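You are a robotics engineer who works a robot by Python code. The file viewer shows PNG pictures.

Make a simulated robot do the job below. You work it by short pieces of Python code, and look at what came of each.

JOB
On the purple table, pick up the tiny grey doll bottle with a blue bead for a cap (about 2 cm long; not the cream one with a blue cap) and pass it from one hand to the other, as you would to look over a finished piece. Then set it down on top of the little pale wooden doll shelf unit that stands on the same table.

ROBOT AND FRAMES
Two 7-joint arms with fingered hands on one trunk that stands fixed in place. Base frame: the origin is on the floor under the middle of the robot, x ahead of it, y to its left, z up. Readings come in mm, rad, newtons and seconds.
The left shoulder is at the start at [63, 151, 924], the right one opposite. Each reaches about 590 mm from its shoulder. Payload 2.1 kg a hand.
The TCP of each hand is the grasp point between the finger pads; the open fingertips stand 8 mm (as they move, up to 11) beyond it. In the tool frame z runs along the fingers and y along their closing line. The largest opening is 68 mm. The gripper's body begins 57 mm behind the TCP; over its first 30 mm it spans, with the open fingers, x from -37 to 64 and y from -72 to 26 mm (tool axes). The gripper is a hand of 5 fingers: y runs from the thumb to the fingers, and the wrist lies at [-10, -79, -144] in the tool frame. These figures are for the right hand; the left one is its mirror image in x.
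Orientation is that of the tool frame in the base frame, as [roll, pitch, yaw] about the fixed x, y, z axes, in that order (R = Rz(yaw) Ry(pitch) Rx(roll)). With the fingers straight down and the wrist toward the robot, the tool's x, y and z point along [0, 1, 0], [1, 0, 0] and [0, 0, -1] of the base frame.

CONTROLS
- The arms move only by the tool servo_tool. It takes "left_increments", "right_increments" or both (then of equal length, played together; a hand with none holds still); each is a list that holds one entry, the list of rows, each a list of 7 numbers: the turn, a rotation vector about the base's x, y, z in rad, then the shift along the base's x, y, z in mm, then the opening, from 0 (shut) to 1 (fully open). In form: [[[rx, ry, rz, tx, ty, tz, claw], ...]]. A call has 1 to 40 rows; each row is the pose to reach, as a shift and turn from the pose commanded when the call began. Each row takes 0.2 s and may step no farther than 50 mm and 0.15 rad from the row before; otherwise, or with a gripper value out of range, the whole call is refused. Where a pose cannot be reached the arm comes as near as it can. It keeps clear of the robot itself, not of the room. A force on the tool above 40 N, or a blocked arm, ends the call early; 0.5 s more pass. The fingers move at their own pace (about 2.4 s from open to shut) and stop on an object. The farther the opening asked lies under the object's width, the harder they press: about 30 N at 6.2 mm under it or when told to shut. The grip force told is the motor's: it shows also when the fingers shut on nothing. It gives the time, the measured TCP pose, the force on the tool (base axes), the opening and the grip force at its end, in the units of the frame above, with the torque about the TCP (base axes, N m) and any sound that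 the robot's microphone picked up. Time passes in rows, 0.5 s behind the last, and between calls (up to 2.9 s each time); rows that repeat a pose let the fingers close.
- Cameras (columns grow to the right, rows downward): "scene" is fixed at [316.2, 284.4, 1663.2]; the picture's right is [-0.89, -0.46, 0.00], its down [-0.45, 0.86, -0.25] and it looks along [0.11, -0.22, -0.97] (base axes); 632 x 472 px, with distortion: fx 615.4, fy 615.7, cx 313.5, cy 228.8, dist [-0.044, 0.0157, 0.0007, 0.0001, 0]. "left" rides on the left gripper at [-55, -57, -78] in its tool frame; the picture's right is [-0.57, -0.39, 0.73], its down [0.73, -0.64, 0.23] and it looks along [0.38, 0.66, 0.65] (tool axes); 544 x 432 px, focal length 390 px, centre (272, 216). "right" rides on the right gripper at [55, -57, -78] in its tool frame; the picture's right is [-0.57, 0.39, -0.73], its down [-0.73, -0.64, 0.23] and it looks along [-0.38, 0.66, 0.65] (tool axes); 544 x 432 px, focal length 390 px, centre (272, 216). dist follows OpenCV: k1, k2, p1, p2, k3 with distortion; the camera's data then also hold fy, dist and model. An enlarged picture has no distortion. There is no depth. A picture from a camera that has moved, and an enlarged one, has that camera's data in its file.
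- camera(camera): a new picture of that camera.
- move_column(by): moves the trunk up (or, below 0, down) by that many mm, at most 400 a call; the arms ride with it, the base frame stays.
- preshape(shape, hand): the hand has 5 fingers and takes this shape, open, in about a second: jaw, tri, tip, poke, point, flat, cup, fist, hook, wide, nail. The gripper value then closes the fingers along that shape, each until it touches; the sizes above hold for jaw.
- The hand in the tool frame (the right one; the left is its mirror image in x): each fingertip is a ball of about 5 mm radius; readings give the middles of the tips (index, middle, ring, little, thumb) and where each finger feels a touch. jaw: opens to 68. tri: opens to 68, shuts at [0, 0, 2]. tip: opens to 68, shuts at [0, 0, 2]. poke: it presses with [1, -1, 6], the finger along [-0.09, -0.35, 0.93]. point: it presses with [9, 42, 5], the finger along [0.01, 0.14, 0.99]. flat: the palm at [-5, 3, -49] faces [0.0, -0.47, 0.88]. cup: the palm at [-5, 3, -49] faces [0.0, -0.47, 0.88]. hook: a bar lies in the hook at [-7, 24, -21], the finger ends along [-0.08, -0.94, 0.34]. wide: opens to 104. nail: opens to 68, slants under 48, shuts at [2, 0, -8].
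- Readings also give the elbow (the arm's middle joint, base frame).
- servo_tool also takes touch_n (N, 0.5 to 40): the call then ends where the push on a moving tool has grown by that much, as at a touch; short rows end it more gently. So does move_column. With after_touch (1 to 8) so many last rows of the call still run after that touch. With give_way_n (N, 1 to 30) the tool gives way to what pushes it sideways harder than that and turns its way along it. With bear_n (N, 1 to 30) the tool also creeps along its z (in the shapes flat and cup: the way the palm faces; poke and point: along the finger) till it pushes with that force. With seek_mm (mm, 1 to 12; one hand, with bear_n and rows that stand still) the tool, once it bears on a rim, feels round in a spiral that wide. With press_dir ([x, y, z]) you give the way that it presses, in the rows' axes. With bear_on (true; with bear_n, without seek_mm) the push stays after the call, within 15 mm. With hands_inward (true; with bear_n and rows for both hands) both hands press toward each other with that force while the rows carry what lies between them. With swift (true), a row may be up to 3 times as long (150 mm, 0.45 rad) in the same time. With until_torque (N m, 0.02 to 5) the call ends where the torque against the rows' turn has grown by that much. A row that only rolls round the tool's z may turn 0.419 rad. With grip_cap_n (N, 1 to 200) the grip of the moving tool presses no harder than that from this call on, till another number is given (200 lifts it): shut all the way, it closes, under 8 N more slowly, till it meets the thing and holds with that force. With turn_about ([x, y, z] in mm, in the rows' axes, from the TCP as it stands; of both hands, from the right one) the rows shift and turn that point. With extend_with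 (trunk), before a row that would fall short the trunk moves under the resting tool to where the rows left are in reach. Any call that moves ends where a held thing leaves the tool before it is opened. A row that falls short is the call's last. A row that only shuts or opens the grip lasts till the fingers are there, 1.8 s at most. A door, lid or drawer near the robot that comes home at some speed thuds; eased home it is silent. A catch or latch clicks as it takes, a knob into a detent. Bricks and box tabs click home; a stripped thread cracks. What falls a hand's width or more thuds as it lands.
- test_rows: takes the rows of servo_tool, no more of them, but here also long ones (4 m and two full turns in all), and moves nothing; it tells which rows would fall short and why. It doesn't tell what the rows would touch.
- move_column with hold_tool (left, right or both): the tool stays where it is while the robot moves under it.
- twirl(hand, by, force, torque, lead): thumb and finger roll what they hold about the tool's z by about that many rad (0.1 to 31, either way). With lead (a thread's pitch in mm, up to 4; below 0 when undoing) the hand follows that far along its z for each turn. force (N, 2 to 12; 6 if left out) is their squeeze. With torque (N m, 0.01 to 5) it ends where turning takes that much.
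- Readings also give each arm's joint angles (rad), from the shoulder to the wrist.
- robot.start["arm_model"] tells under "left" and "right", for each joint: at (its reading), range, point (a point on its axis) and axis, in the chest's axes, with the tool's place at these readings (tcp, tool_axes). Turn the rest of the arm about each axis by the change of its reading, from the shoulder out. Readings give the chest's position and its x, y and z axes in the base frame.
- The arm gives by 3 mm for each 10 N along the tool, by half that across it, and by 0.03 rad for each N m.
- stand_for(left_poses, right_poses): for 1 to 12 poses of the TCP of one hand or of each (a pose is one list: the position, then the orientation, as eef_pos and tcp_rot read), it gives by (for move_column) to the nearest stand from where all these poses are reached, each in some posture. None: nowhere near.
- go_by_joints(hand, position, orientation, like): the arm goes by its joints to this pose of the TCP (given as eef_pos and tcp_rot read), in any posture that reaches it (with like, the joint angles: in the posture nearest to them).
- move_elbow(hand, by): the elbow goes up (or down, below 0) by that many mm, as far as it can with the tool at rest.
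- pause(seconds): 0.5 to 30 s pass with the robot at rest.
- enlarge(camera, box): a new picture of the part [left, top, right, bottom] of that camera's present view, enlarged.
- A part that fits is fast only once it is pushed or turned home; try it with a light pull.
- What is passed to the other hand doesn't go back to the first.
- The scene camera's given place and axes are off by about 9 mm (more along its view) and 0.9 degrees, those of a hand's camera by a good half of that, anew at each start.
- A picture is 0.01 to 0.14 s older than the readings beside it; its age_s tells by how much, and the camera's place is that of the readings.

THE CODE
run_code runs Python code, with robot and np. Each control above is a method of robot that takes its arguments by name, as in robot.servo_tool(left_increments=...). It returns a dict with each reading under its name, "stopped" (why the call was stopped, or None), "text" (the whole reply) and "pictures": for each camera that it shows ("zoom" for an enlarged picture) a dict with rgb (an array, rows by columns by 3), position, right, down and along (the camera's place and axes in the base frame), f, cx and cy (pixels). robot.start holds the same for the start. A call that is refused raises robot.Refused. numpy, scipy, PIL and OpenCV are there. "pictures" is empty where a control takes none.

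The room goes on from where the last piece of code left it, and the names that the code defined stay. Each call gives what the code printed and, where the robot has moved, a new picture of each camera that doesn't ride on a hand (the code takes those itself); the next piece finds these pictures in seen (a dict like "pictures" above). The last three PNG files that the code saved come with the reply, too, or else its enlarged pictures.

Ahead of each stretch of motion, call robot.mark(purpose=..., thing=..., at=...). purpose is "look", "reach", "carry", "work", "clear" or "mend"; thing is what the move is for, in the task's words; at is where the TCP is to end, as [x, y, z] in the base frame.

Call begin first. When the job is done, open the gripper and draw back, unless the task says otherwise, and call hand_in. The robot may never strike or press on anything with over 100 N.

Request:
begin()

```text
The code runs in /workdir/runs/start0.
time_s: 0.0
left_eef_pos: [303.3, 284.2, 1003.8]
left_tcp_rot: [-3.138, 0.001, 1.573]
left_wrist_force: [-1.4, -1.4, 0.1]
left_torque: [-0.01, 0.03, 0.01]
left_grip_width: 67.9
left_grip_force: 0.0
left_shape: jaw
left_fingertips: [[-4.0, 36.8, 2.1], [6.4, 39.1, 3.1], [17.2, 39.4, 0.8], [28.3, 37.0, -13.0], [0.1, -38.8, 0.9]]
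left_joint angles: [2.21, 1.262, -0.934, 1.751, 1.588, -2.019, 0.473]
left_elbow: [133.5, 352.2, 972.1]
right_eef_pos: [410.9, -20.7, 1077.1]
right_tcp_rot: [-3.142, 0.002, 1.571]
right_wrist_force: [-0.5, 0.0, 0.8]
right_torque: [-0.01, 0.01, 0.02]
right_grip_width: 68.0
right_grip_force: 0.0
right_shape: jaw
right_fingertips: [[4.4, 37.8, 1.9], [-7.3, 39.2, 2.2], [-18.1, 39.4, 0.1], [-27.5, 37.7, -11.4], [-0.7, -39.2, 0.8]]
right_joint angles: [2.503, 0.0, -1.227, 0.641, -1.796, 1.847, -2.515]
right_elbow: [218.6, -129.5, 1077.9]
trunk travel left (down, up): [-167.0, 737.0]
chest position: [47.2, 2.2, 927.1]
chest axes: [[0.9806, 0.0, -0.1961], [-0.0004, 1.0, -0.0018], [0.1961, 0.0019, 0.9806]]
at 0 s; pictures: scene
```

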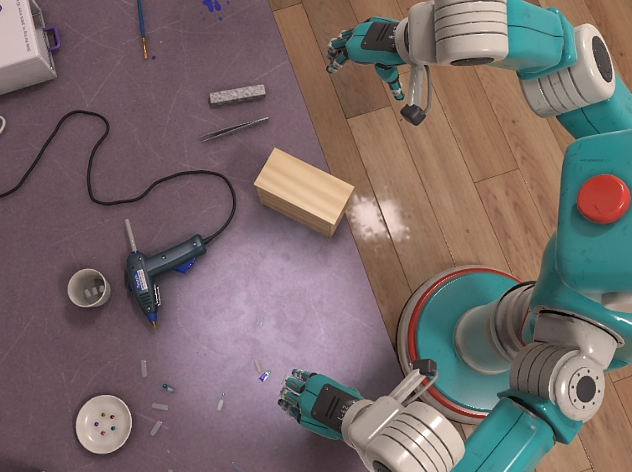

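```python
import numpy as np, cv2
from PIL import Image
print(robot.start.keys())
print(robot.start['arm_model'])
s=robot.start['pictures']['scene']
print({k:v for k,v in s.items() if k!='rgb'})
z1=robot.enlarge(camera='scene',box=[130,340,290,460])
z2=robot.enlarge(camera='scene',box=[230,130,390,250])
print(z1['text'])
```

```text
dict_keys(['stopped', 'text', 'time_s', 'left_eef_pos', 'left_tcp_rot', 'left_wrist_force', 'left_torque', 'left_grip_width', 'left_grip_force', 'left_shape', 'left_fingertips', 'left_joint angles', 'left_elbow', 'right_eef_pos', 'right_tcp_rot', 'right_wrist_force', 'right_torque', 'right_grip_width', 'right_grip_force', 'right_shape', 'right_fingertips', 'right_joint angles', 'right_elbow', 'trunk travel left (down, up)', 'chest position', 'chest axes', 'pictures', 'arm_model'])
{'left': {'at': [2.20924, 1.26135, -0.93305, 1.75109, 1.58773, -2.01847, 0.47316], 'range': [[-1.15192, 2.96706], [-0.40143, 2.56563], [-2.56563, 2.56563], [0.03491, 2.51327], [-2.86234, 2.86234], [-2.00713, 2.00713], [-3.00197, 3.00197]], 'point': [[15.6, 90.0, -0.2], [15.6, 149.1, -0.1], [31.5, 211.5, 12.0], [75.2, 350.9, 63.9], [95.8, 346.9, 129.9], [124.3, 290.3, 251.5], [165.5, 290.4, 215.1]], 'axis': [[0.0004, -1.0, -0.0018], [-0.5998, -0.0017, 0.8002], [-0.2433, -0.9523, -0.1843], [0.9357, -0.1804, -0.3031], [-0.2076, 0.413, -0.8868], [-0.3009, -0.8895, -0.3438], [-0.7492, -0.0026, 0.6624]], 'slides': [False, False, False, False, False, False, False], 'tcp': [230.6, 280.8, 126.4], 'tool_axes': [[-0.0011, 1.0, 0.0027], [0.9799, 0.0005, 0.1997], [0.1997, 0.0029, -0.9799]]}, 'right': {'at': [2.50298, -0.00052, -1.22714, 0.64123, -1.79594, 1.84638, -2.51537], 'range': [[-1.15192, 2.96706], [-0.40143, 2.56563], [-2.56563, 2.56563], [0.03491, 2.51327], [-2.86234,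 2.86234], [-2.00713, 2.00713], [-3.00197, 3.00197]], 'point': [[15.7, -93.4, -0.5], [15.7, -152.6, -0.6], [54.5, -152.6, 52.2], [138.1, -128.9, 180.4], [172.8, -111.7, 238.0], [215.5, -34.6, 343.0], [256.7, -34.5, 306.6]], 'axis': [[0.0004, -1.0, -0.0018], [0.8057, 0.0014, -0.5923], [0.5923, -0.0008, 0.8057], [-0.7584, -0.3383, 0.5571], [0.3118, 0.5623, 0.7659], [-0.3886, 0.811, -0.4373], [0.7495, 0.0021, -0.662]], 'slides': [False, False, False, False, False, False, False], 'tcp': [321.9, -24.4, 217.9], 'tool_axes': [[-0.0007, 1.0, 0.0024], [0.9798, 0.0002, 0.2001], [0.2001, 0.0025, -0.9798]]}}
{'position': array([ 316.2,  284.4, 1663.2]), 'right': array([-0.8874, -0.4611,  0.    ]), 'down': array([-0.447 ,  0.8602, -0.2454]), 'along': array([ 0.1131, -0.2177, -0.9694]), 'f': 615.4, 'cx': 313.5, 'cy': 228.8, 'fy': 615.7, 'dist': array([-0.044 ,  0.0157,  0.0007,  0.0001,  0.    ]), 'model': 'radial', 'age_s': 0.097}
3.88 times; it has an f, cx and cy of its own
at 0 s; pictures: 002_zoom.png, 003_zoom.png
```

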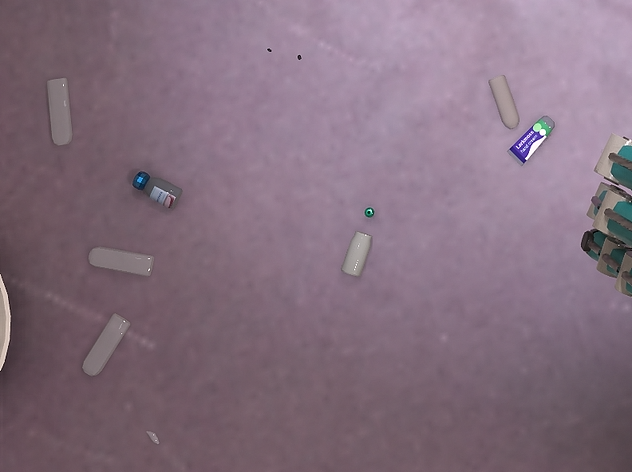

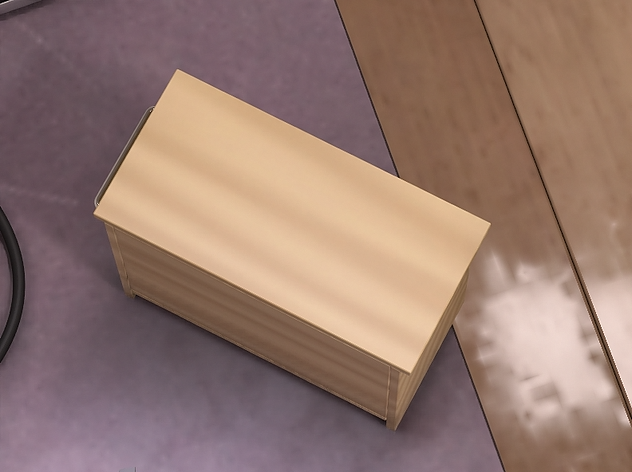

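```python
def grab(cam,box=None):
    r=robot.enlarge(camera=cam,box=box) if box else robot.camera(camera=cam)
    return list(r['pictures'].values())[0]
def save(p,name): Image.fromarray(p['rgb'] if isinstance(p,dict) else p).save(name)
a=grab('scene',[148,373,188,403]); b=grab('scene',[215,442,255,472]); c=grab('scene',[240,307,280,337]); d=grab('scene',[235,350,295,395])
A0=a
save(np.vstack([np.hstack([a['rgb'],b['rgb']]),np.hstack([c['rgb'],d['rgb']])]),'m.png')
L0=grab('left'); R0=grab('right')
save(L0,'l.png'); save(R0,'r.png')
for p in (a,L0,R0): print({k:v for k,v in p.items() if k!='rgb'})
```

```text
{'position': array([ 316.2,  284.4, 1663.2]), 'right': array([-0.8874, -0.4611,  0.    ]), 'down': array([-0.447 ,  0.8602, -0.2454]), 'along': array([ 0.1131, -0.2177, -0.9694]), 'f': 9354.4, 'cx': 2539.4, 'cy': -2194.2, 'age_s': 0.097}
{'position': array([ 245.6,  229.7, 1081.9]), 'right': array([-0.3852, -0.568 , -0.7272]), 'down': array([-0.6415,  0.7314, -0.2315]), 'along': array([ 0.6634,  0.3774, -0.6462]), 'f': 390.0, 'cx': 272.0, 'cy': 216.0, 'age_s': 0.082}
{'position': array([ 355.7,   36. , 1155.2]), 'right': array([ 0.3881, -0.5629,  0.7297]), 'down': array([-0.6405, -0.7341, -0.2256]), 'along': array([ 0.6628, -0.3797, -0.6454]), 'f': 390.0, 'cx': 272.0, 'cy': 216.0, 'age_s': 0.069}
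at 0 s; pictures: m.png, l.png, r.png
```

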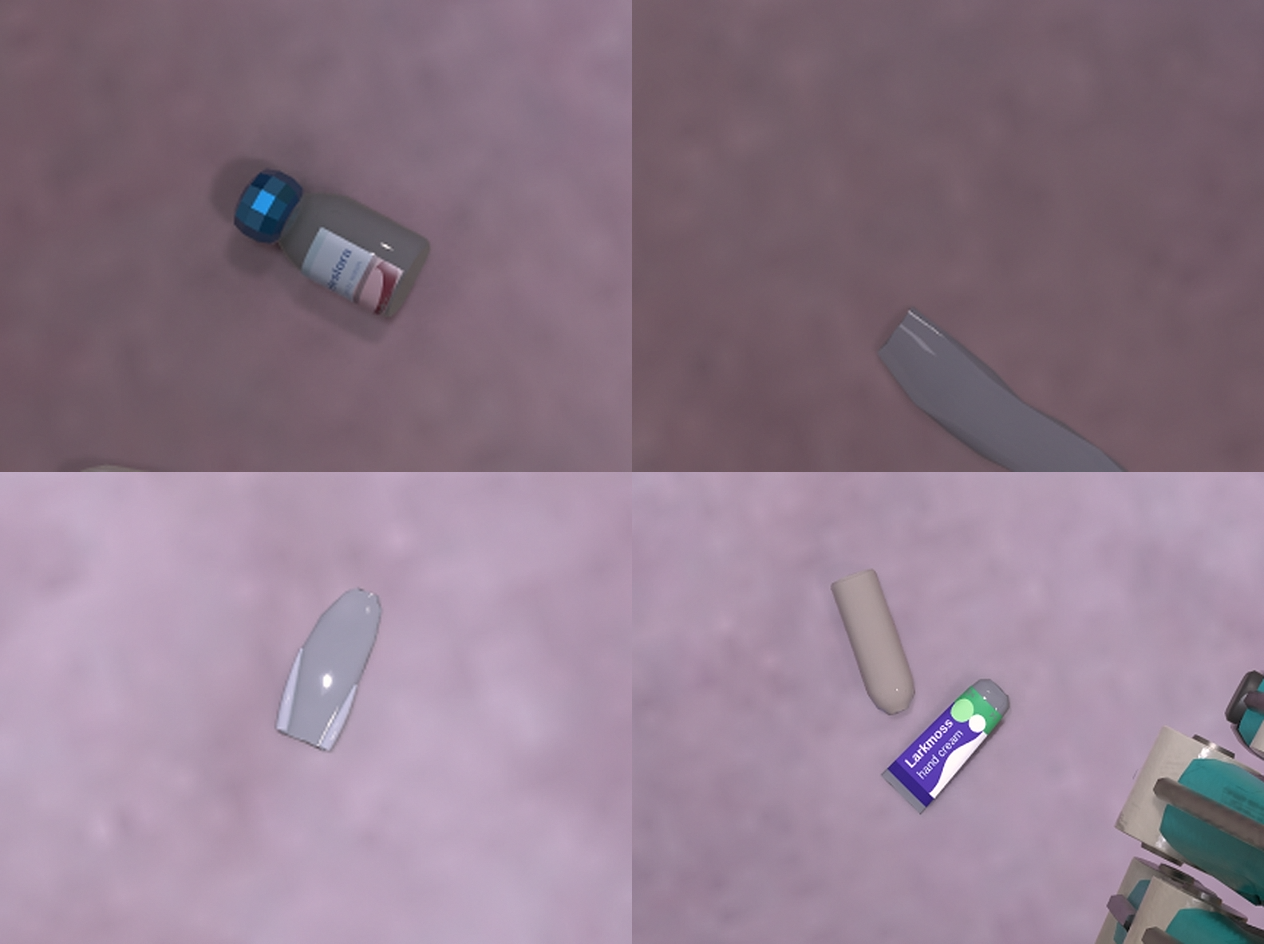

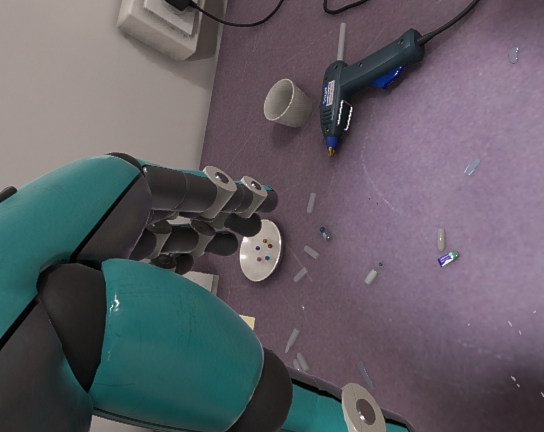

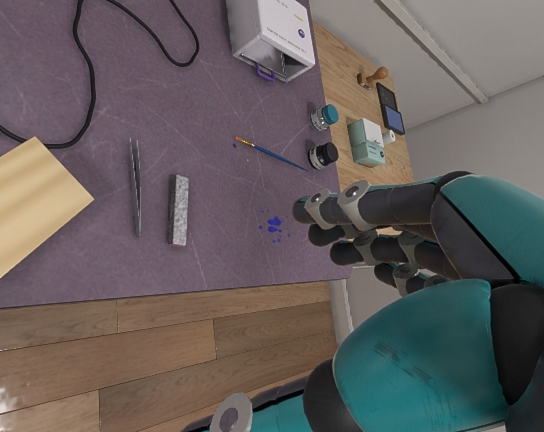

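```python
def ray(p,u,v):
    fx=p['f']; fy=p.get('fy',fx)
    if 'dist' in p and p['dist'] is not None:
        K=np.array([[fx,0,p['cx']],[0,fy,p['cy']],[0,0,1.]])
        x,y=cv2.undistortPoints(np.array([[[u,v]]],float),K,np.array(p['dist']))[0,0]
    else: x=(u-p['cx'])/fx; y=(v-p['cy'])/fy
    d=x*np.array(p['right'])+y*np.array(p['down'])+np.array(p['along'])
    return np.array(p['position'],float),d/np.linalg.norm(d)
def onz(p,u,v,z):
    o,d=ray(p,u,v); return o+d*(z-o[2])/d[2]
def tri(*rs):
    A=np.zeros((3,3));b=np.zeros(3)
    for o,d in rs:
        M=np.eye(3)-np.outer(d,d);A+=M;b+=M@o
    x=np.linalg.solve(A,b)
    return x,[float(np.linalg.norm(np.cross(x-o,d))) for o,d in rs]
def proj(p,X):
    d=np.array(X,float)-p['position']; z=d@p['along']
    return np.array([p['cx']+p['f']*(d@p['right'])/z,p['cy']+p.get('fy',p['f'])*(d@p['down'])/z])
np.set_printoptions(precision=3,suppress=True)
Z1=z1['pictures']['zoom']; Z2=z2['pictures']['zoom']
LZ=grab('left',[280,170,470,320]); save(LZ,'l.png')
RZ=grab('right',[0,110,210,290]); save(RZ,'r.png')
SZ=grab('scene',[180,70,300,160]); save(SZ,'s.png')
print(LZ['rgb'].shape,RZ['rgb'].shape)
```

```text
(432, 544, 3) (432, 544, 3)
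at 0 s; pictures: l.png, r.png, s.png
```

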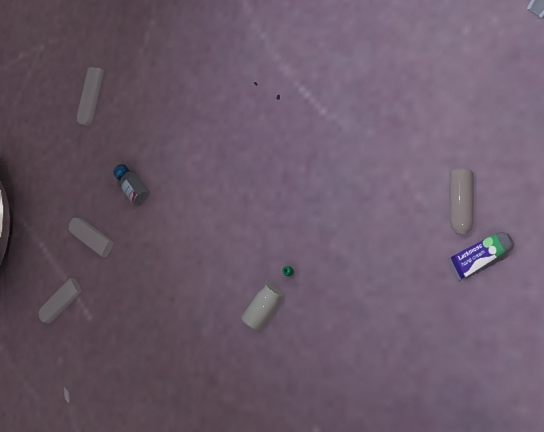

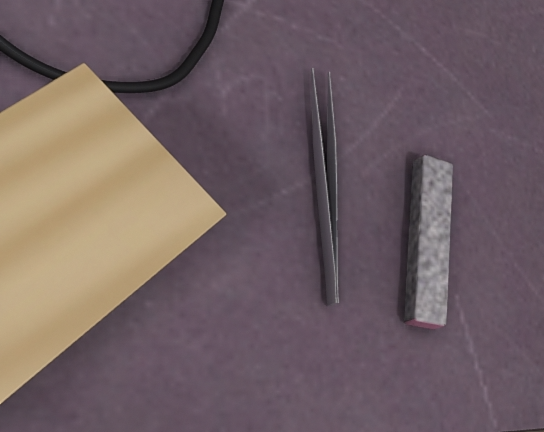

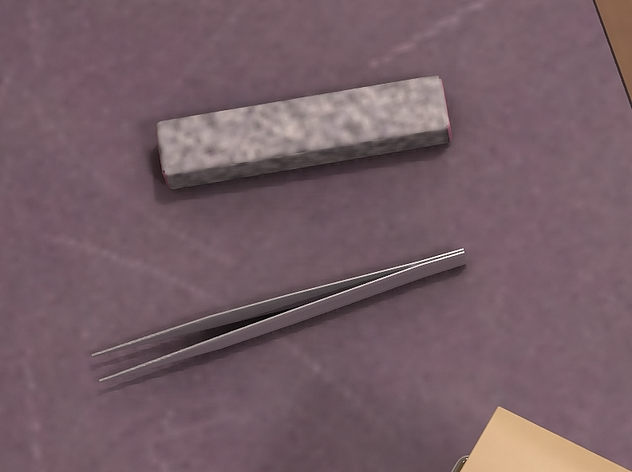

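```python
for n,a_,b_ in [('bead',(141,180),(121,171)),('green',(369,212),(288,271)),('dot1',(269,50),(255.5,84)),('dot2',(299,57),(278,97)),('bottlemid',(164,193),(134,189))]:
    print(n,tri(ray(Z1,*a_),ray(LZ,*b_)))
for n,a_,b_ in [('tw1',(92,355),(330,72)),('tw2',(99,381),(313,68)),('tw3',(463,251),(338,302))]:
    print(n,tri(ray(SZ,*a_),ray(RZ,*b_)))
for n,a_,b_ in [('sh1',(177,69),(227,214)),('sh2',(94,213),(84,63))]:
    print(n,tri(ray(Z2,*a_),ray(RZ,*b_)))
```

```text
bead (array([508.86 , 381.902, 746.13 ]), [5.103004379400648, 5.1030043794006055])
green (array([428.44 , 353.827, 741.023]), [4.531658487162025, 4.531658487161871])
dot1 (array([490.233, 318.684, 743.535]), [5.02954829163441, 5.0295482916343595])
dot2 (array([478.873, 315.714, 743.607]), [5.023532082642671, 5.023532082642617])
bottlemid (array([499.15 , 382.301, 744.683]), [4.967059700824515, 4.967059700824578])
tw1 (array([664.395,  22.562, 743.825]), [8.647294886173743, 8.647294886173782])
tw2 (array([658.691,  28.915, 742.691]), [8.529018284113931, 8.529018284113958])
tw3 (array([577.246, -59.507, 746.812]), [7.998163783367548, 7.9981637833675])
sh1 (array([523.465,   9.983, 829.958]), [6.412611792741699, 6.4126117927416875])
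sh2 (array([524.096,  74.363, 830.483]), [5.910456864352409, 5.910456864352521])
at 0 s; pictures: none, as the robot has not moved
```

```python
from scipy.spatial.transform import Rotation as Rot
def rpy(R): return Rot.from_matrix(R).as_euler('xyz')
def Rm(e): return Rot.from_euler('xyz',e).as_matrix()
def rv(v): return Rot.from_rotvec(np.array(v,float)).as_matrix()
Rdown=np.array([[0,1,0],[1,0,0],[0,0,-1.]]).T
def Ryaw(deg): return rv([0,0,np.radians(deg)])@Rdown
for n,uv in [('beadc',(268,205)),('beadtop',(238,189)),('base1',(432,242)),('base2',(389,322)),('sh1',(350,198)),('sh2',(303,281))]:
    print(n,onz(A0,*uv,745.5))
for uv in [(177,69),(94,213),(410,373),(490,224)]: print(onz(Z2,*uv,830))
for uv in [(130,297),(394,432)]: print('foot',onz(Z2,*uv,741))
for yaw in (90,80,70,-90):
  for tilt in (0,15,30):
    R=rv([0,-np.radians(tilt),0])@Ryaw(yaw)
    r=robot.stand_for(left_poses=[[500,382,745]+list(rpy(R)),[500,382,800]+list(rpy(R))])
    print(yaw,tilt,R[:,2],r['text'])
h=grab('scene',[265,345,445,472]); save(h,'a.png')
h=grab('scene',[310,5,450,130]); save(h,'b.png')
```

```text
beadc [506.373 386.527 745.5  ]
beadtop [509.661 386.575 745.5  ]
base1 [490.807 382.274 745.5  ]
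base2 [490.68  390.474 745.5  ]
sh1 [499.788 382.379 745.5  ]
sh2 [499.838 391.    745.5  ]
[519.177  15.432 830.   ]
[519.423  78.262 830.   ]
[390.739  78.845 830.   ]
[390.335  15.897 830.   ]
foot [511.534  80.372 741.   ]
foot [393.427  81.048 741.   ]
90 0 [ 0.  0. -1.] by: None
90 15 [ 0.259  0.    -0.966] by: None
90 30 [ 0.5    0.    -0.866] by: -100.0
80 0 [ 0.  0. -1.] by: None
80 15 [ 0.259  0.    -0.966] by: None
80 30 [ 0.5    0.    -0.866] by: -100.0
70 0 [ 0.  0. -1.] by: None
70 15 [ 0.259  0.    -0.966] by: -100.0
70 30 [ 0.5    0.    -0.866] by: -100.0
-90 0 [ 0.  0. -1.] by: None
-90 15 [ 0.259  0.    -0.966] by: None
-90 30 [ 0.5    0.    -0.866] by: None
at 0 s; pictures: scene, a.png, b.png
```

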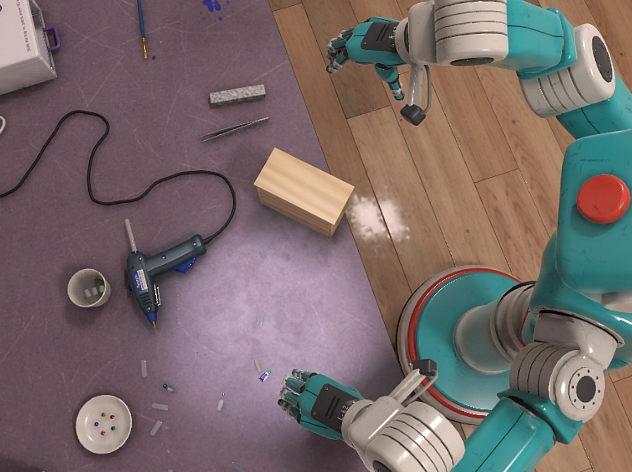

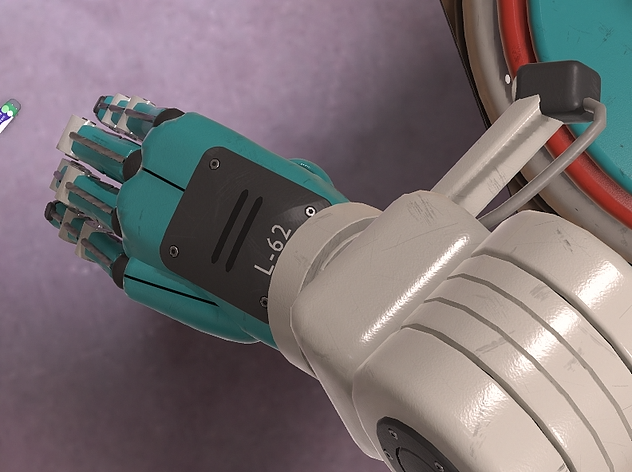

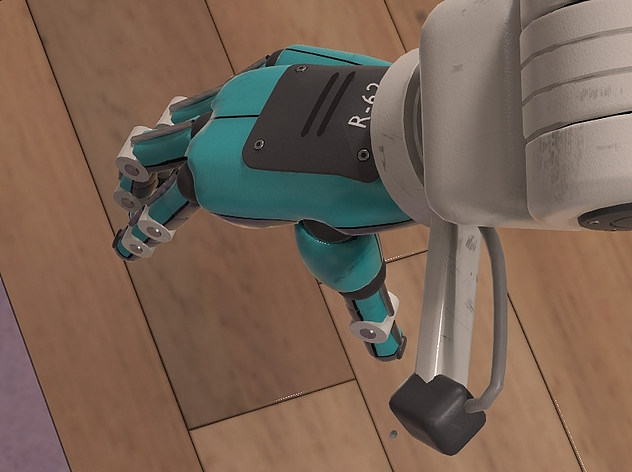

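```python
from scipy.optimize import least_squares
AM=robot.start['arm_model']
def fk(h,q,chest):
    m=AM[h]; R=np.eye(3); t=np.zeros(3); pts=[]
    for i in range(7):
        p=np.array(m['point'][i]); a=np.array(m['axis'][i]); a=a/np.linalg.norm(a)
        pts.append(R@p+t)
        Ri=rv(a*(q[i]-m['at'][i])); t=t+R@(p-Ri@p); R=R@Ri
    cp,cR=chest
    return cp+cR@(R@np.array(m['tcp'])+t), cR@R@np.array(m['tool_axes']).T, np.array([cp+cR@p for p in pts])
def chest_of(r): return np.array(r['chest position']),np.array(r['chest axes']).T
st=robot.start
for h in('left','right'):
    p,R,pts=fk(h,st[h+'_joint angles'],chest_of(st)); print(p,R,pts,np.linalg.norm(pts[3]-pts[1]),np.linalg.norm(pts[5]-pts[3]),R.T@(pts[5]-p),R.T@(pts[6]-p),sep='\n')
for yaw,tilt,pitch in [(0,0,0),(0,0,10),(0,0,-10),(90,20,0),(90,25,0),(90,15,10),(90,15,-10),(90,10,20),(90,0,20),(90,20,10),(90,35,0),(90,45,0),(80,20,0)]:
    R=rv([0,-np.radians(tilt),0])@Ryaw(yaw)@rv([-np.radians(pitch),0,0])
    r=robot.stand_for(left_poses=[[497,384,747]+list(rpy(R))])
    print(yaw,tilt,pitch,R[:,2],r['text'],'wrist',np.array([497,384,747])+R@[10,-79,-144])
```

```text
[ 297.837  283.429 1005.239]
[[-0.001  1.     0.003]
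 [ 1.     0.001  0.001]
 [ 0.001  0.003 -1.   ]]
[[  62.422   92.2    923.683]
 [  62.418  151.3    923.674]
 [  80.314  213.736  932.305]
 [ 133.195  353.273  974.368]
 [ 166.353  349.429 1035.05 ]
 [ 218.229  293.11  1148.801]
 [ 251.459  293.163 1105.003]]
219.93705379840785
203.16793003691788
[   9.966  -79.179 -143.792]
[  9.919 -46.075 -99.894]
[ 405.584  -22.043 1077.72 ]
[[ 0.     1.     0.004]
 [ 1.    -0.     0.001]
 [ 0.001  0.004 -1.   ]]
[[  62.535  -91.201  923.699]
 [  62.539 -150.401  923.708]
 [ 110.939 -150.335  967.876]
 [ 218.053 -126.472 1077.165]
 [ 263.379 -109.213 1126.819]
 [ 325.85   -31.998 1221.313]
 [ 359.09   -31.978 1177.522]]
219.7870176407505
203.28383550920577
[  -9.814  -79.222 -143.893]
[ -9.834 -46.137 -99.983]
0 0 0 [ 0.  0. -1.] by: None wrist [418. 394. 891.]
0 0 10 [ 0.174  0.    -0.985] by: -100.0 wrist [394.195 394.    875.094]
0 0 -10 [-0.174  0.    -0.985] by: None wrist [444.206 394.    902.531]
90 20 0 [ 0.342  0.    -0.94 ] by: -100.0 wrist [438.352 305.    878.896]
90 25 0 [ 0.423  0.    -0.906] by: -100.0 wrist [427.08  305.    873.282]
90 15 10 [ 0.255  0.174 -0.951] by: -100.0 wrist [454.188 281.195 868.141]
90 15 -10 [ 0.255 -0.174 -0.951] by: None wrist [447.086 331.206 894.643]
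90 10 20 [ 0.163  0.342 -0.925] by: None wrist [468.346 260.513 851.914]
90 0 20 [ 0.     0.342 -0.94 ] by: None wrist [487.    260.513 855.296]
90 20 10 [ 0.337  0.174 -0.925] by: -100.0 wrist [443.792 281.195 863.949]
90 35 0 [ 0.574  0.    -0.819] by: -100.0 wrist [406.213 305.    859.222]
90 45 0 [ 0.707  0.    -0.707] by: -100.0 wrist [388.106 305.    841.752]
80 20 0 [ 0.342  0.    -0.94 ] by: -100.0 wrist [425.604 307.937 874.256]
at 0 s; pictures: scene
```

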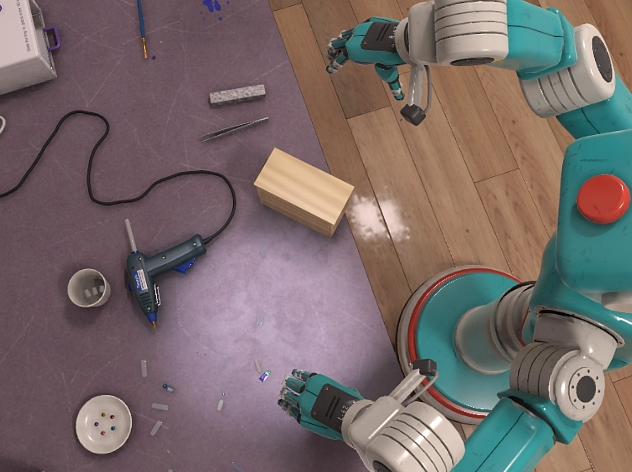

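```python
cmd={h:[np.array(st[h+'_eef_pos']),Rm(st[h+'_tcp_rot'])] for h in('left','right')}
def row(h,p,R,g):
    return [float(x) for x in list(Rot.from_matrix(R@cmd[h][1].T).as_rotvec())+list(np.array(p)-cmd[h][0])+[g]]
for tilt in (0,10,15,20,25,30,40):
    R=rv([0,-np.radians(tilt),0])@Ryaw(90)
    r=robot.test_rows(left_increments=[[row('left',[480,375,820],R,0.5),row('left',[497,384,745],R,0.5)]])
    print(tilt,r['text'])
```

```text
0 left hand would fall short: row 1, 2 (row 1: the arm is stretched; short by 8.0 mm and 0.052 rad; no clear posture reaches the last pose from here; it does with the tool turned by [0.0, -0.524, 0.0] rad about the base axes; with extend_with the robot looks for a place from which the rows are in reach)
left fingertips at the last pose, as now bent (base frame): [[500.0, 421.0, 744.0], [489.0, 422.0, 743.0], [478.0, 422.0, 746.0], [468.0, 420.0, 759.0], [495.0, 344.0, 745.0]]
10 left hand would fall short: row 2 (row 2: the arm is stretched; short by 10.0 mm and 0.0 rad; the last pose is in reach with the trunk moved by -50.0 mm; with extend_with the robot looks for a place from which the rows are in reach)
left fingertips at the last pose, as now bent (base frame): [[500.0, 421.0, 745.0], [489.0, 422.0, 742.0], [478.0, 422.0, 743.0], [466.0, 420.0, 754.0], [496.0, 344.0, 745.0]]
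15 every row is in reach
left fingertips at the last pose, as now bent (base frame): [[500.0, 421.0, 745.0], [490.0, 422.0, 741.0], [478.0, 422.0, 741.0], [465.0, 420.0, 751.0], [496.0, 344.0, 745.0]]
20 every row is in reach
left fingertips at the last pose, as now bent (base frame): [[500.0, 421.0, 745.0], [490.0, 422.0, 741.0], [479.0, 422.0, 740.0], [465.0, 420.0, 748.0], [496.0, 344.0, 745.0]]
25 every row is in reach
left fingertips at the last pose, as now bent (base frame): [[500.0, 421.0, 746.0], [490.0, 422.0, 740.0], [479.0, 422.0, 738.0], [465.0, 420.0, 746.0], [496.0, 344.0, 745.0]]
30 every row is in reach
left fingertips at the last pose, as now bent (base frame): [[500.0, 421.0, 746.0], [491.0, 422.0, 740.0], [480.0, 422.0, 737.0], [465.0, 420.0, 743.0], [496.0, 344.0, 745.0]]
40 every row is in reach
left fingertips at the last pose, as now bent (base frame): [[500.0, 421.0, 747.0], [492.0, 422.0, 739.0], [482.0, 422.0, 734.0], [466.0, 420.0, 738.0], [496.0, 344.0, 745.0]]
at 0 s; pictures: scene
```

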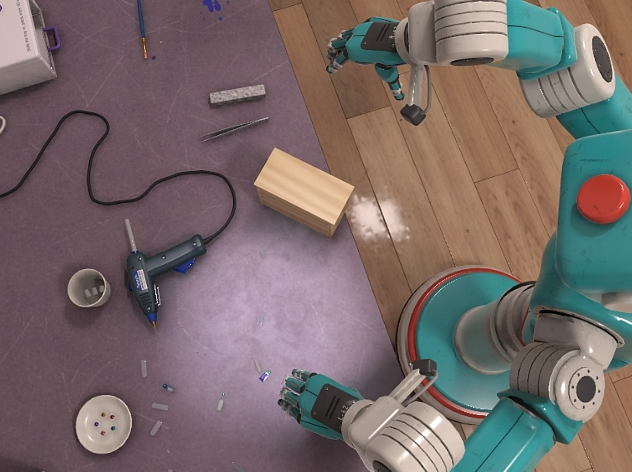

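```python
robot.mark(purpose='reach',thing='tiny grey doll bottle with a blue bead cap',at=[497,384,747])
r=robot.preshape(shape='tip',hand='left'); print(r['text']); last=r
L1=grab('left'); save(L1,'l.png')
h=grab('scene',[265,345,385,445]); save(h,'a.png')
```

```text
time_s: 0.9
left_eef_pos: [303.6, 284.3, 1003.3]
left_tcp_rot: [-3.138, 0.003, 1.573]
left_wrist_force: [0.7, -0.1, 0.3]
left_torque: [0.01, -0.02, -0.03]
left_grip_width: 65.6
left_grip_force: 0.1
left_shape: tip
left_fingertips: [[0.0, 38.4, 2.4], [5.6, -1.9, -28.5], [16.6, -5.2, -35.3], [24.3, -6.0, -36.4], [0.1, -38.8, 0.9]]
left_joint angles: [2.208, 1.262, -0.934, 1.751, 1.588, -2.018, 0.473]
left_elbow: [133.5, 352.2, 972.1]
right_eef_pos: [411.3, -21.2, 1076.9]
right_tcp_rot: [-3.14, 0.002, 1.571]
right_wrist_force: [-0.8, -0.2, 0.2]
right_torque: [0.02, 0.02, -0.01]
right_grip_width: 68.0
right_grip_force: 0.0
right_shape: jaw
right_fingertips: [[4.4, 37.8, 1.9], [-7.3, 39.2, 2.2], [-18.1, 39.4, 0.1], [-27.5, 37.7, -11.4], [-0.7, -39.2, 0.8]]
right_joint angles: [2.503, -0.002, -1.229, 0.635, -1.796, 1.847, -2.52]
right_elbow: [218.0, -126.1, 1077.6]
trunk travel left (down, up): [-167.0, 737.0]
chest position: [47.1, 2.2, 927.1]
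chest axes: [[0.9806, -0.0005, -0.1961], [0.0001, 1.0, -0.0018], [0.1961, 0.0018, 0.9806]]
at 1 s; pictures: scene, l.png, a.png
```

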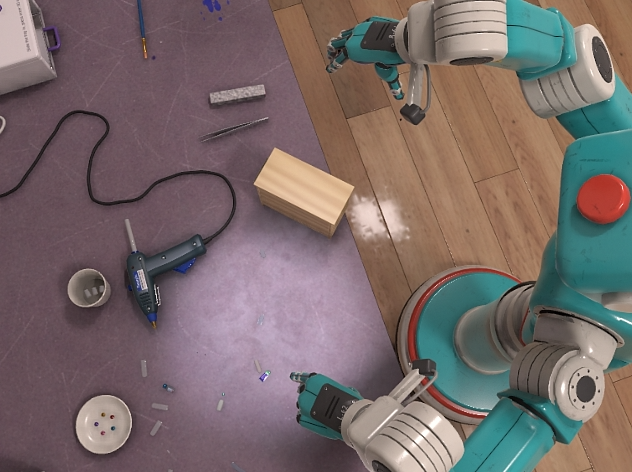

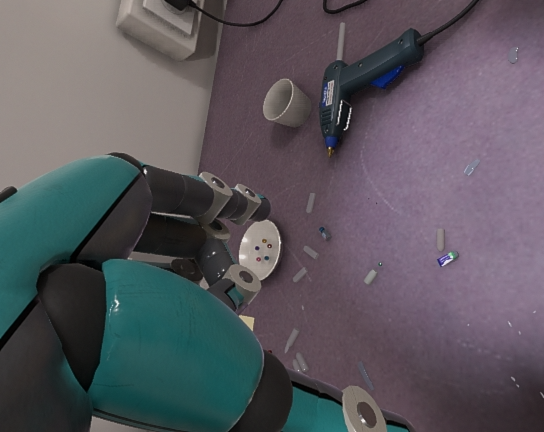

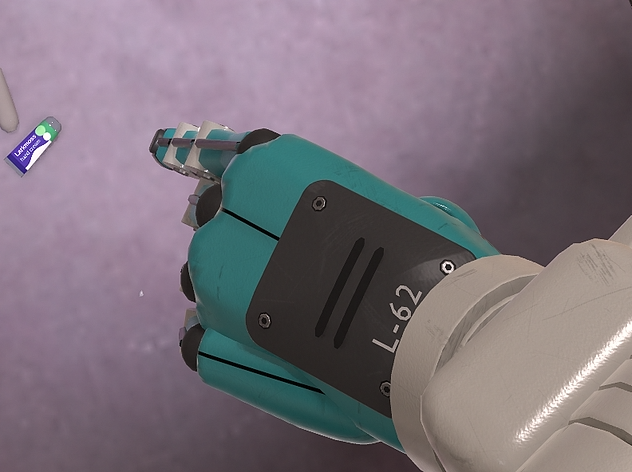

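```python
def meas(r,h): return np.array(r[h+'_eef_pos']),Rm(r[h+'_tcp_rot'])
def brief(r,hs=('left','right')):
    print('t',r['time_s'],'stopped',r['stopped'])
    for l in r['text'].split('\n'):
        if any(l.startswith(o) for o in('left','right') if o not in hs) or l.startswith(('time_s','chest axes','trunk')): continue
        print(l)
grip={'left':1.0,'right':1.0}
def ease(n): 
    t=np.arange(1,n+1)/n; return 0.5*t+0.5*(3*t**2-2*t**3)
def line(h,p,R,g,n=None,via=None,step=40):
    p0,R0=cmd[h]; p=np.array(p,float); w=Rot.from_matrix(R@R0.T).as_rotvec()
    if n is None: n=int(max(2,np.ceil(1.25*max(np.linalg.norm(p-p0)/step,np.linalg.norm(w)/0.135))))
    rows=[]
    for s in ease(n):
        q=p0+(p-p0)*s if via is None else (1-s)**2*p0+2*s*(1-s)*np.array(via)+s*s*p
        rows.append(row(h,q,rv(w*s)@R0,grip[h]+(g-grip[h])*s))
    return rows
def play(rows,**kw):
    global last
    r=robot.servo_tool(**{h+'_increments':[v] for h,v in rows.items()},**kw); last=r
    for h,v in rows.items():
        e=v[-1]; grip[h]=e[6]
        if r['stopped'] or 'bear_n' in kw: cmd[h]=list(meas(r,h))
        else: cmd[h]=[cmd[h][0]+np.array(e[3:6]),rv(e[:3])@cmd[h][1]]
    return r
def test(rows): print(robot.test_rows(**{h+'_increments':[v] for h,v in rows.items()})['text'])
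def zoomat(cam,full,X,w=90):
    u,v=proj(full,X); H,W=full['rgb'].shape[:2]; hh=w*H/W
    l=min(max(0,u-w/2),W-w); t=min(max(0,v-hh/2),H-hh)
    return grab(cam,[int(l),int(t),int(l+w),int(t+hh)])
views=[]
V=dict(r=last,full=L1,z=[grab('left',[290,180,400,290]),grab('left',[220,190,310,280])]); views.append(V)
Rpick=rv([0,-np.radians(22),0])@Ryaw(90)
rows=line('left',[478,380,835],Rpick,0.36,via=[440,360,960])
test({'left':rows})
r=play({'left':rows}); brief(r,('left',))
L2=grab('left'); save(L2,'l.png')
save(V['z'][0],'a.png'); save(V['z'][1],'b.png')
```

```text
every row is in reach
left fingertips at the last pose, as now bent (base frame): [[477.0, 417.0, 834.0], [461.0, 377.0, 859.0], [448.0, 374.0, 862.0], [440.0, 373.0, 861.0], [477.0, 340.0, 835.0]]
t 4.9 stopped None
left_eef_pos: [477.3, 379.8, 835.2]
left_tcp_rot: [3.132, 0.384, 3.137]
left_wrist_force: [-0.7, 1.0, -0.3]
left_torque: [-0.01, -0.03, 0.0]
left_grip_width: 23.7
left_grip_force: 0.1
left_shape: tip
left_fingertips: [[0.2, 17.1, 3.2], [6.1, -2.4, -31.3], [15.9, -4.6, -35.4], [23.6, -5.7, -39.7], [0.5, -16.9, 1.5]]
left_joint angles: [1.686, 0.941, -1.218, 1.171, 0.695, -1.581, 1.806]
left_elbow: [212.3, 313.2, 921.2]
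left joints allow a turn about the tool's z of: [2.269, -0.524]
chest position: [47.4, 0.9, 929.4]
at 5 s; pictures: scene, l.png, a.png, b.png
```

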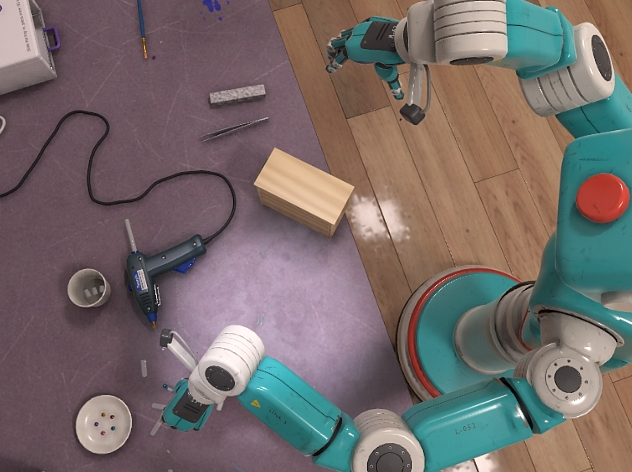

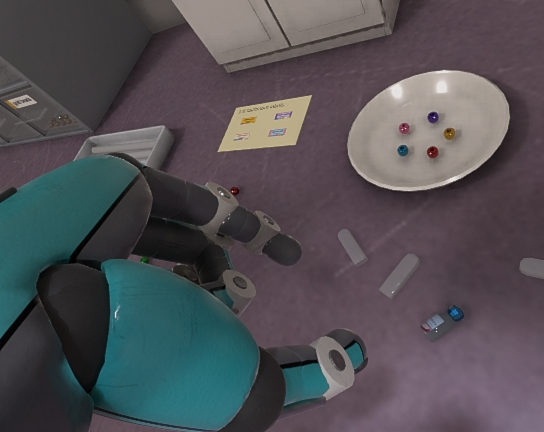

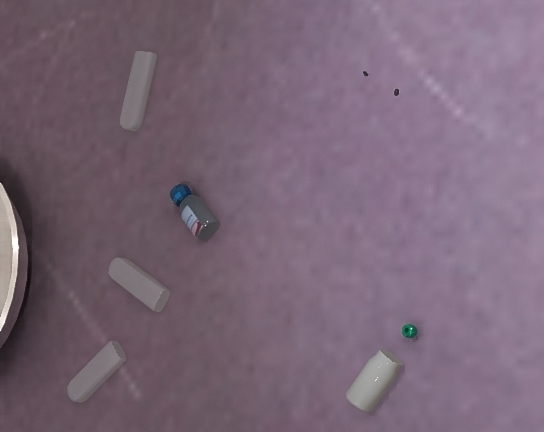

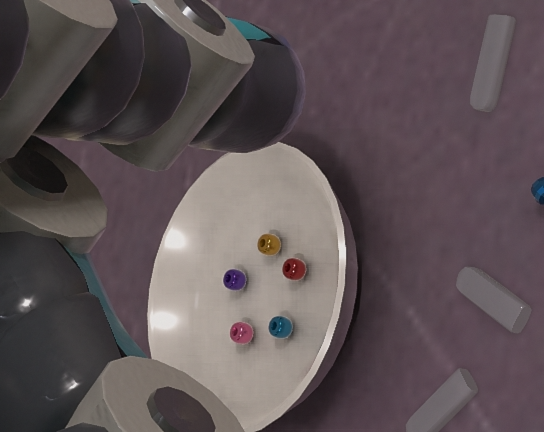

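```python
V=dict(r=last,full=L2,z=[grab('left',[400,285,490,357]),grab('left',[380,100,470,172]),grab('left',[240,205,330,277]),grab('left',[300,315,390,387])]); views.append(V)
def mos(ps,name,c=2):
    ims=[p['rgb'] if isinstance(p,dict) else p for p in ps]
    H=max(i.shape[0] for i in ims); W=max(i.shape[1] for i in ims)
    out=np.zeros((H*((len(ims)+c-1)//c),W*c,3),np.uint8)
    for k,i in enumerate(ims): out[(k//c)*H:(k//c)*H+i.shape[0],(k%c)*W:(k%c)*W+i.shape[1]]=i
    Image.fromarray(out).save(name)
def gam(im,g=0.7): return (255*(im/255.)**g).astype(np.uint8)
def tips(r,h):
    p,R=meas(r,h); return np.array(r[h+'_fingertips'])@R.T+p
def circ(im,p,X,rad,col=(255,255,0)):
    u=proj(p,X); d=(np.array(X)-p['position'])@p['along']
    cv2.circle(im,(int(round(u[0])),int(round(u[1]))),max(1,int(round(rad*p['f']/d))),col,1,cv2.LINE_AA)
ims=[]
for p in V['z']:
    im=gam(p['rgb']).copy()
    for X in tips(last,'left')[[0,4]]: circ(im,p,X,5)
    ims.append(im)
mos(ims,'m.png')
SB=grab('scene',[75,400,135,445]); save(SB,'a.png')
SL=grab('scene',[140,320,280,440]); save(SL,'b.png')
for v in views:
    p,R=meas(v['r'],'left'); c=v['full']; print(R.T@(c['position']-p),R.T@c['right'],R.T@c['along'],c['position'],v['z'][0]['position'])
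```

```text
[-54.607 -58.    -77.829] [-0.566 -0.385  0.729] [0.377 0.666 0.644] [ 246.   229.8 1081.5] [ 246.   229.8 1081.5]
[-54.716 -56.06  -77.336] [-0.565 -0.388  0.728] [0.377 0.663 0.646] [499.  322.9 926.9] [499.  322.9 926.9]
at 5 s; pictures: m.png, a.png, b.png
```

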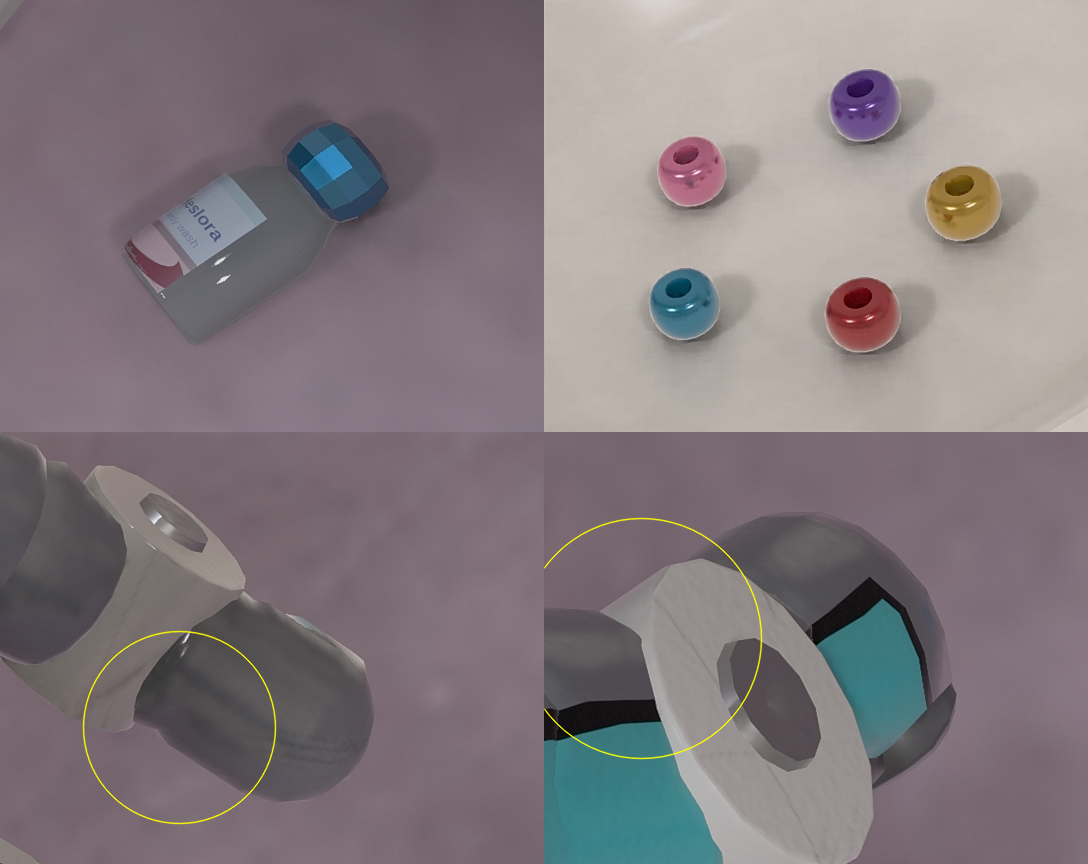

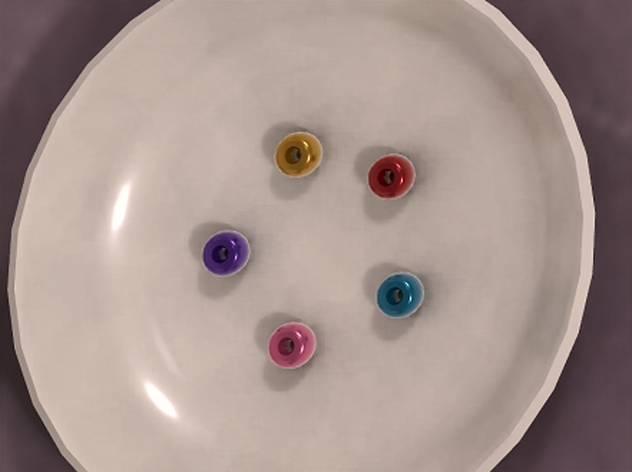

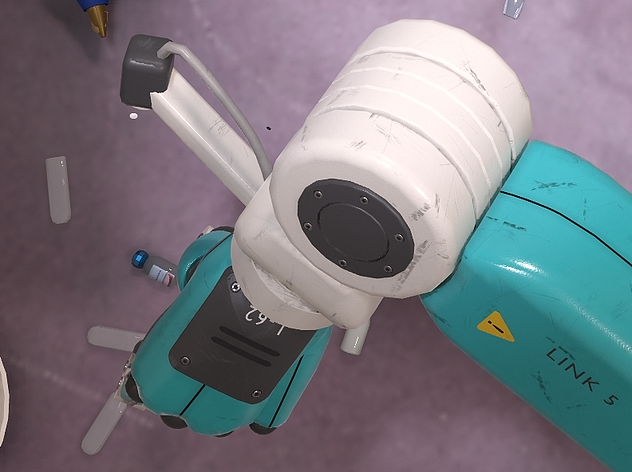

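```python
def fitc(pts):
    P=np.array(pts,float); A=np.c_[2*P,np.ones(len(P))]; s=np.linalg.lstsq(A,(P**2).sum(1),rcond=None)[0]
    return s[:2],np.sqrt(s[2]+s[0]**2+s[1]**2)
print(fitc([(151,126),(186,97),(236,82),(276,81),(326,98),(366,135),(391,180),(403,225)]),fitc([(365,235),(373,280),(365,315),(340,350),(310,365),(280,369),(250,362)]))
def camR(p):
    M=np.array([p['right'],p['down'],p['along']]).T; U,_,Vt=np.linalg.svd(M); return U@Vt
def corr(p,e):
    C=camR(p); q=dict(p); q['position']=p['position']+C@e[3:]; C2=C@rv(e[:3])
    q['right'],q['down'],q['along']=C2.T; return q
# nominal mount, averaged
def mount():
    ts=[];Rs=[]
    for r_,c in [(st,L0)]+[(v['r'],v['full']) for v in views]:
        p,R=meas(r_,'left'); ts.append(R.T@(c['position']-p)); Rs.append(R.T@camR(c))
    p,R=meas(st,'right'); S=np.diag([-1,1,1.]); ts.append(S@R.T@(R0['position']-p)); Rs.append(S@R.T@camR(R0)@S)
    print(np.array(ts))
    t=np.mean(ts,0); M=Rot.from_matrix(Rs).mean().as_matrix()
    return {'left':(t,M),'right':(S@t,S@M@S)}
MT=mount(); print(MT['left'])
def toolof(c,h):
    t,M=MT[h]; R=camR(c)@M.T; return c['position']-R@t,R
obs=[] # cam, pic, name or point, uv, sigma(mm at the point)
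def add(cam,p,d,s=0.3):
    for k,uv in d.items(): obs.append((cam,p,k,uv,s))
def addtip(cam,p,h,tool,ft,uv,s=0.4): obs.append((cam,p,tool[0]+tool[1]@np.array(ft),uv,s))
add('scene',Z1,dict(bead=(141,180),green=(369,212),dot1=(269,50),dot2=(299,57)))
add('scene',SB,dict(ye=(298,154),re=(391,176),pu=(226,253),bl=(400,294),pi=(292,345)))
add('left',views[0]['z'][0],dict(bead=(180,194),green=(409,331),dot1=(365.5,73.5),dot2=(396,92)))
add('left',views[0]['z'][1],dict(ye=(268.5,244),re=(294,269),pu=(234.5,279),bl=(280.5,327),pi=(241,332)))
add('left',views[1]['z'][0],dict(bead=(337,171)),0.2)
add('left',views[1]['z'][1],dict(ye=(419,203),re=(319,315),pu=(321,105),bl=(141,304),pi=(147.5,172)),0.2)
T=toolof(L2,'left'); ft=views[1]['r']['left_fingertips']; print(T)
addtip('left',views[1]['z'][2],'left',T,ft[0],(284,280)); addtip('left',views[1]['z'][3],'left',T,ft[4],(260,223))
add('scene',SZ,dict(tw1=(92,355),tw2=(99,381),tw3=(463,251)),0.5); add('right',RZ,dict(tw1=(330,72),tw2=(313,68),tw3=(338,302)),0.5)
add('scene',Z2,dict(sh1=(177,69),sh2=(94,213)),0.5); add('right',RZ,dict(sh1=(227,214),sh2=(84,63)),0.5)
def bundle(show=True):
    global E,PT
    names=sorted({o[2] for o in obs if isinstance(o[2],str)}); cams=['scene','left','right']
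    x0=[0.]*18
    for n in names: x0+=list(tri(*[ray(o[1],*o[3]) for o in obs if isinstance(o[2],str) and o[2]==n])[0])
    def un(x): return {c:x[6*i:6*i+6] for i,c in enumerate(cams)},{n:x[18+3*i:21+3*i] for i,n in enumerate(names)}
    def res(x):
        E,P=un(x); out=[]
        for c,p,k,uv,s in obs:
            X=P[k] if isinstance(k,str) else k; q=corr(p,E[c]); d=(X-q['position'])@q['along']
            out+=list((proj(q,X)-uv)*d/p['f']/s)
        for c in cams:
            k=1 if c=='scene' else 0.55
            out+=list(E[c][:3]/(0.011*k))+list(E[c][3:]/(np.array([6,6,8])*k))
        return np.array(out)
    s=least_squares(res,np.array(x0),x_scale='jac'); E,PT=un(s.x)
    sd=np.sqrt(np.diag(np.linalg.inv(s.jac.T@s.jac))); Es,Ps=un(sd)
    if show:
        print('cost',s.cost,'maxres',np.abs(s.fun).max())
        for c in cams: print(c,E[c],Es[c])
        for n in names: print(n,PT[n],Ps[n])
    return s
s_=bundle()
```

```text
(array([255.015, 226.352]), np.float64(145.7178983255602)) (array([282.632, 277.213]), np.float64(91.56026699719037))
[[-54.451 -58.1   -77.837]
 [-54.607 -58.    -77.829]
 [-54.716 -56.06  -77.336]
 [-56.555 -55.157 -78.236]]
(array([-55.082, -56.829, -77.809]), array([[-0.565,  0.733,  0.377],
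       [-0.386, -0.64 ,  0.664],
       [ 0.729,  0.23 ,  0.645]]))
(array([477.184, 380.415, 834.521]), array([[-0.927,  0.002,  0.375],
       [ 0.004,  1.   ,  0.006],
       [-0.375,  0.007, -0.927]]))
cost 6.524450060635882 maxres 1.6937666755756975
scene [ 0.008 -0.001  0.012 -0.325  1.849 -3.723] [0.005 0.005 0.004 4.79  4.627 4.09 ]
left [ 0.001  0.     0.001 -5.589  1.086  5.54 ] [0.002 0.002 0.005 0.356 0.448 1.469]
right [ 0.003 -0.008  0.    -3.287 -2.093 -0.608] [0.006 0.005 0.005 2.476 2.867 3.621]
bead [512.561 381.178 751.408] [0.431 0.636 1.684]
bl [549.008 466.023 752.25 ] [0.613 0.996 1.91 ]
dot1 [494.076 318.551 748.144] [0.803 0.656 1.819]
dot2 [482.579 315.715 748.598] [0.816 0.643 1.802]
green [431.512 353.093 749.784] [0.723 0.64  1.674]
pi [558.826 478.352 752.299] [0.681 1.062 1.951]
pu [573.44  472.212 752.281] [0.764 1.08  2.003]
re [558.275 453.236 752.336] [0.663 0.982 1.952]
sh1 [519.478  12.658 841.701] [3.24  3.274 9.025]
sh2 [519.852  75.627 843.382] [2.688 2.335 7.745]
tw1 [661.89   23.397 750.227] [4.875 3.387 9.96 ]
tw2 [655.848  29.832 749.838] [4.748 3.285 9.903]
tw3 [575.327 -57.746 752.717] [ 4.855  5.093 12.491]
ye [571.313 456.523 752.454] [0.747 1.026 2.002]
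at 5 s; pictures: none, as the robot has not moved
```

```python
robot.mark(purpose='reach',thing='tiny grey doll bottle with a blue bead cap',at=[500.6,381.2,755])
rows=line('left',[499,381,774],Rpick,0.30,n=6)
test({'left':rows})
r=play({'left':rows}); brief(r,('left',))
L3=grab('left'); save(L3,'l.png')
c3=corr(L3,E['left']); T=toolof(L3,'left'); print(T)
tp=np.array(r['left_fingertips'])@T[1].T+T[0]
V=dict(r=r,full=L3,z=[zoomat('left',c3,PT['bead']-[6,0,0],100),zoomat('left',c3,np.mean([PT[k] for k in('ye','re','pu','bl','pi')],0),120),zoomat('left',c3,tp[0]),zoomat('left',c3,tp[4])]); views.append(V)
ims=[]
for p in V['z']:
    im=gam(p['rgb']).copy(); q=corr(p,E['left'])
    circ(im,q,tp[0],4.7); circ(im,q,tp[4],5.6); circ(im,q,PT['bead'],3.4)
    for k in('ye','re','pu','bl','pi'): circ(im,q,PT[k],0.2)
    ims.append(im)
mos(ims,'m.png')
save(cv2.resize(gam(views[0]['z'][0]['rgb'][170:255,150:240]),None,fx=7,fy=7,interpolation=cv2.INTER_CUBIC),'a.png')
```

```text
every row is in reach
left fingertips at the last pose, as now bent (base frame): [[499.0, 397.0, 772.0], [480.0, 378.0, 801.0], [469.0, 375.0, 802.0], [460.0, 374.0, 803.0], [498.0, 363.0, 773.0]]
t 6.5 stopped None
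left_eef_pos: [498.4, 380.0, 775.5]
left_tcp_rot: [3.131, 0.381, 3.136]
left_wrist_force: [0.3, 1.0, 0.2]
left_torque: [0.01, 0.01, 0.01]
left_grip_width: 19.4
left_grip_force: 0.0
left_shape: tip
left_fingertips: [[0.3, 14.2, 2.9], [6.1, -2.4, -31.3], [15.9, -4.6, -35.4], [23.6, -5.7, -39.7], [-0.6, -16.0, 2.1]]
left_joint angles: [1.553, 0.822, -1.23, 0.956, 0.642, -1.381, 1.848]
left_elbow: [227.6, 293.6, 895.0]
left joints allow a turn about the tool's z of: [1.222, -0.175]
chest position: [47.6, 0.8, 929.4]
(array([496.82 , 380.212, 774.382]), array([[-0.928,  0.002,  0.373],
       [ 0.005,  1.   ,  0.008],
       [-0.373,  0.009, -0.928]]))
at 7 s; pictures: scene, l.png, m.png, a.png
```

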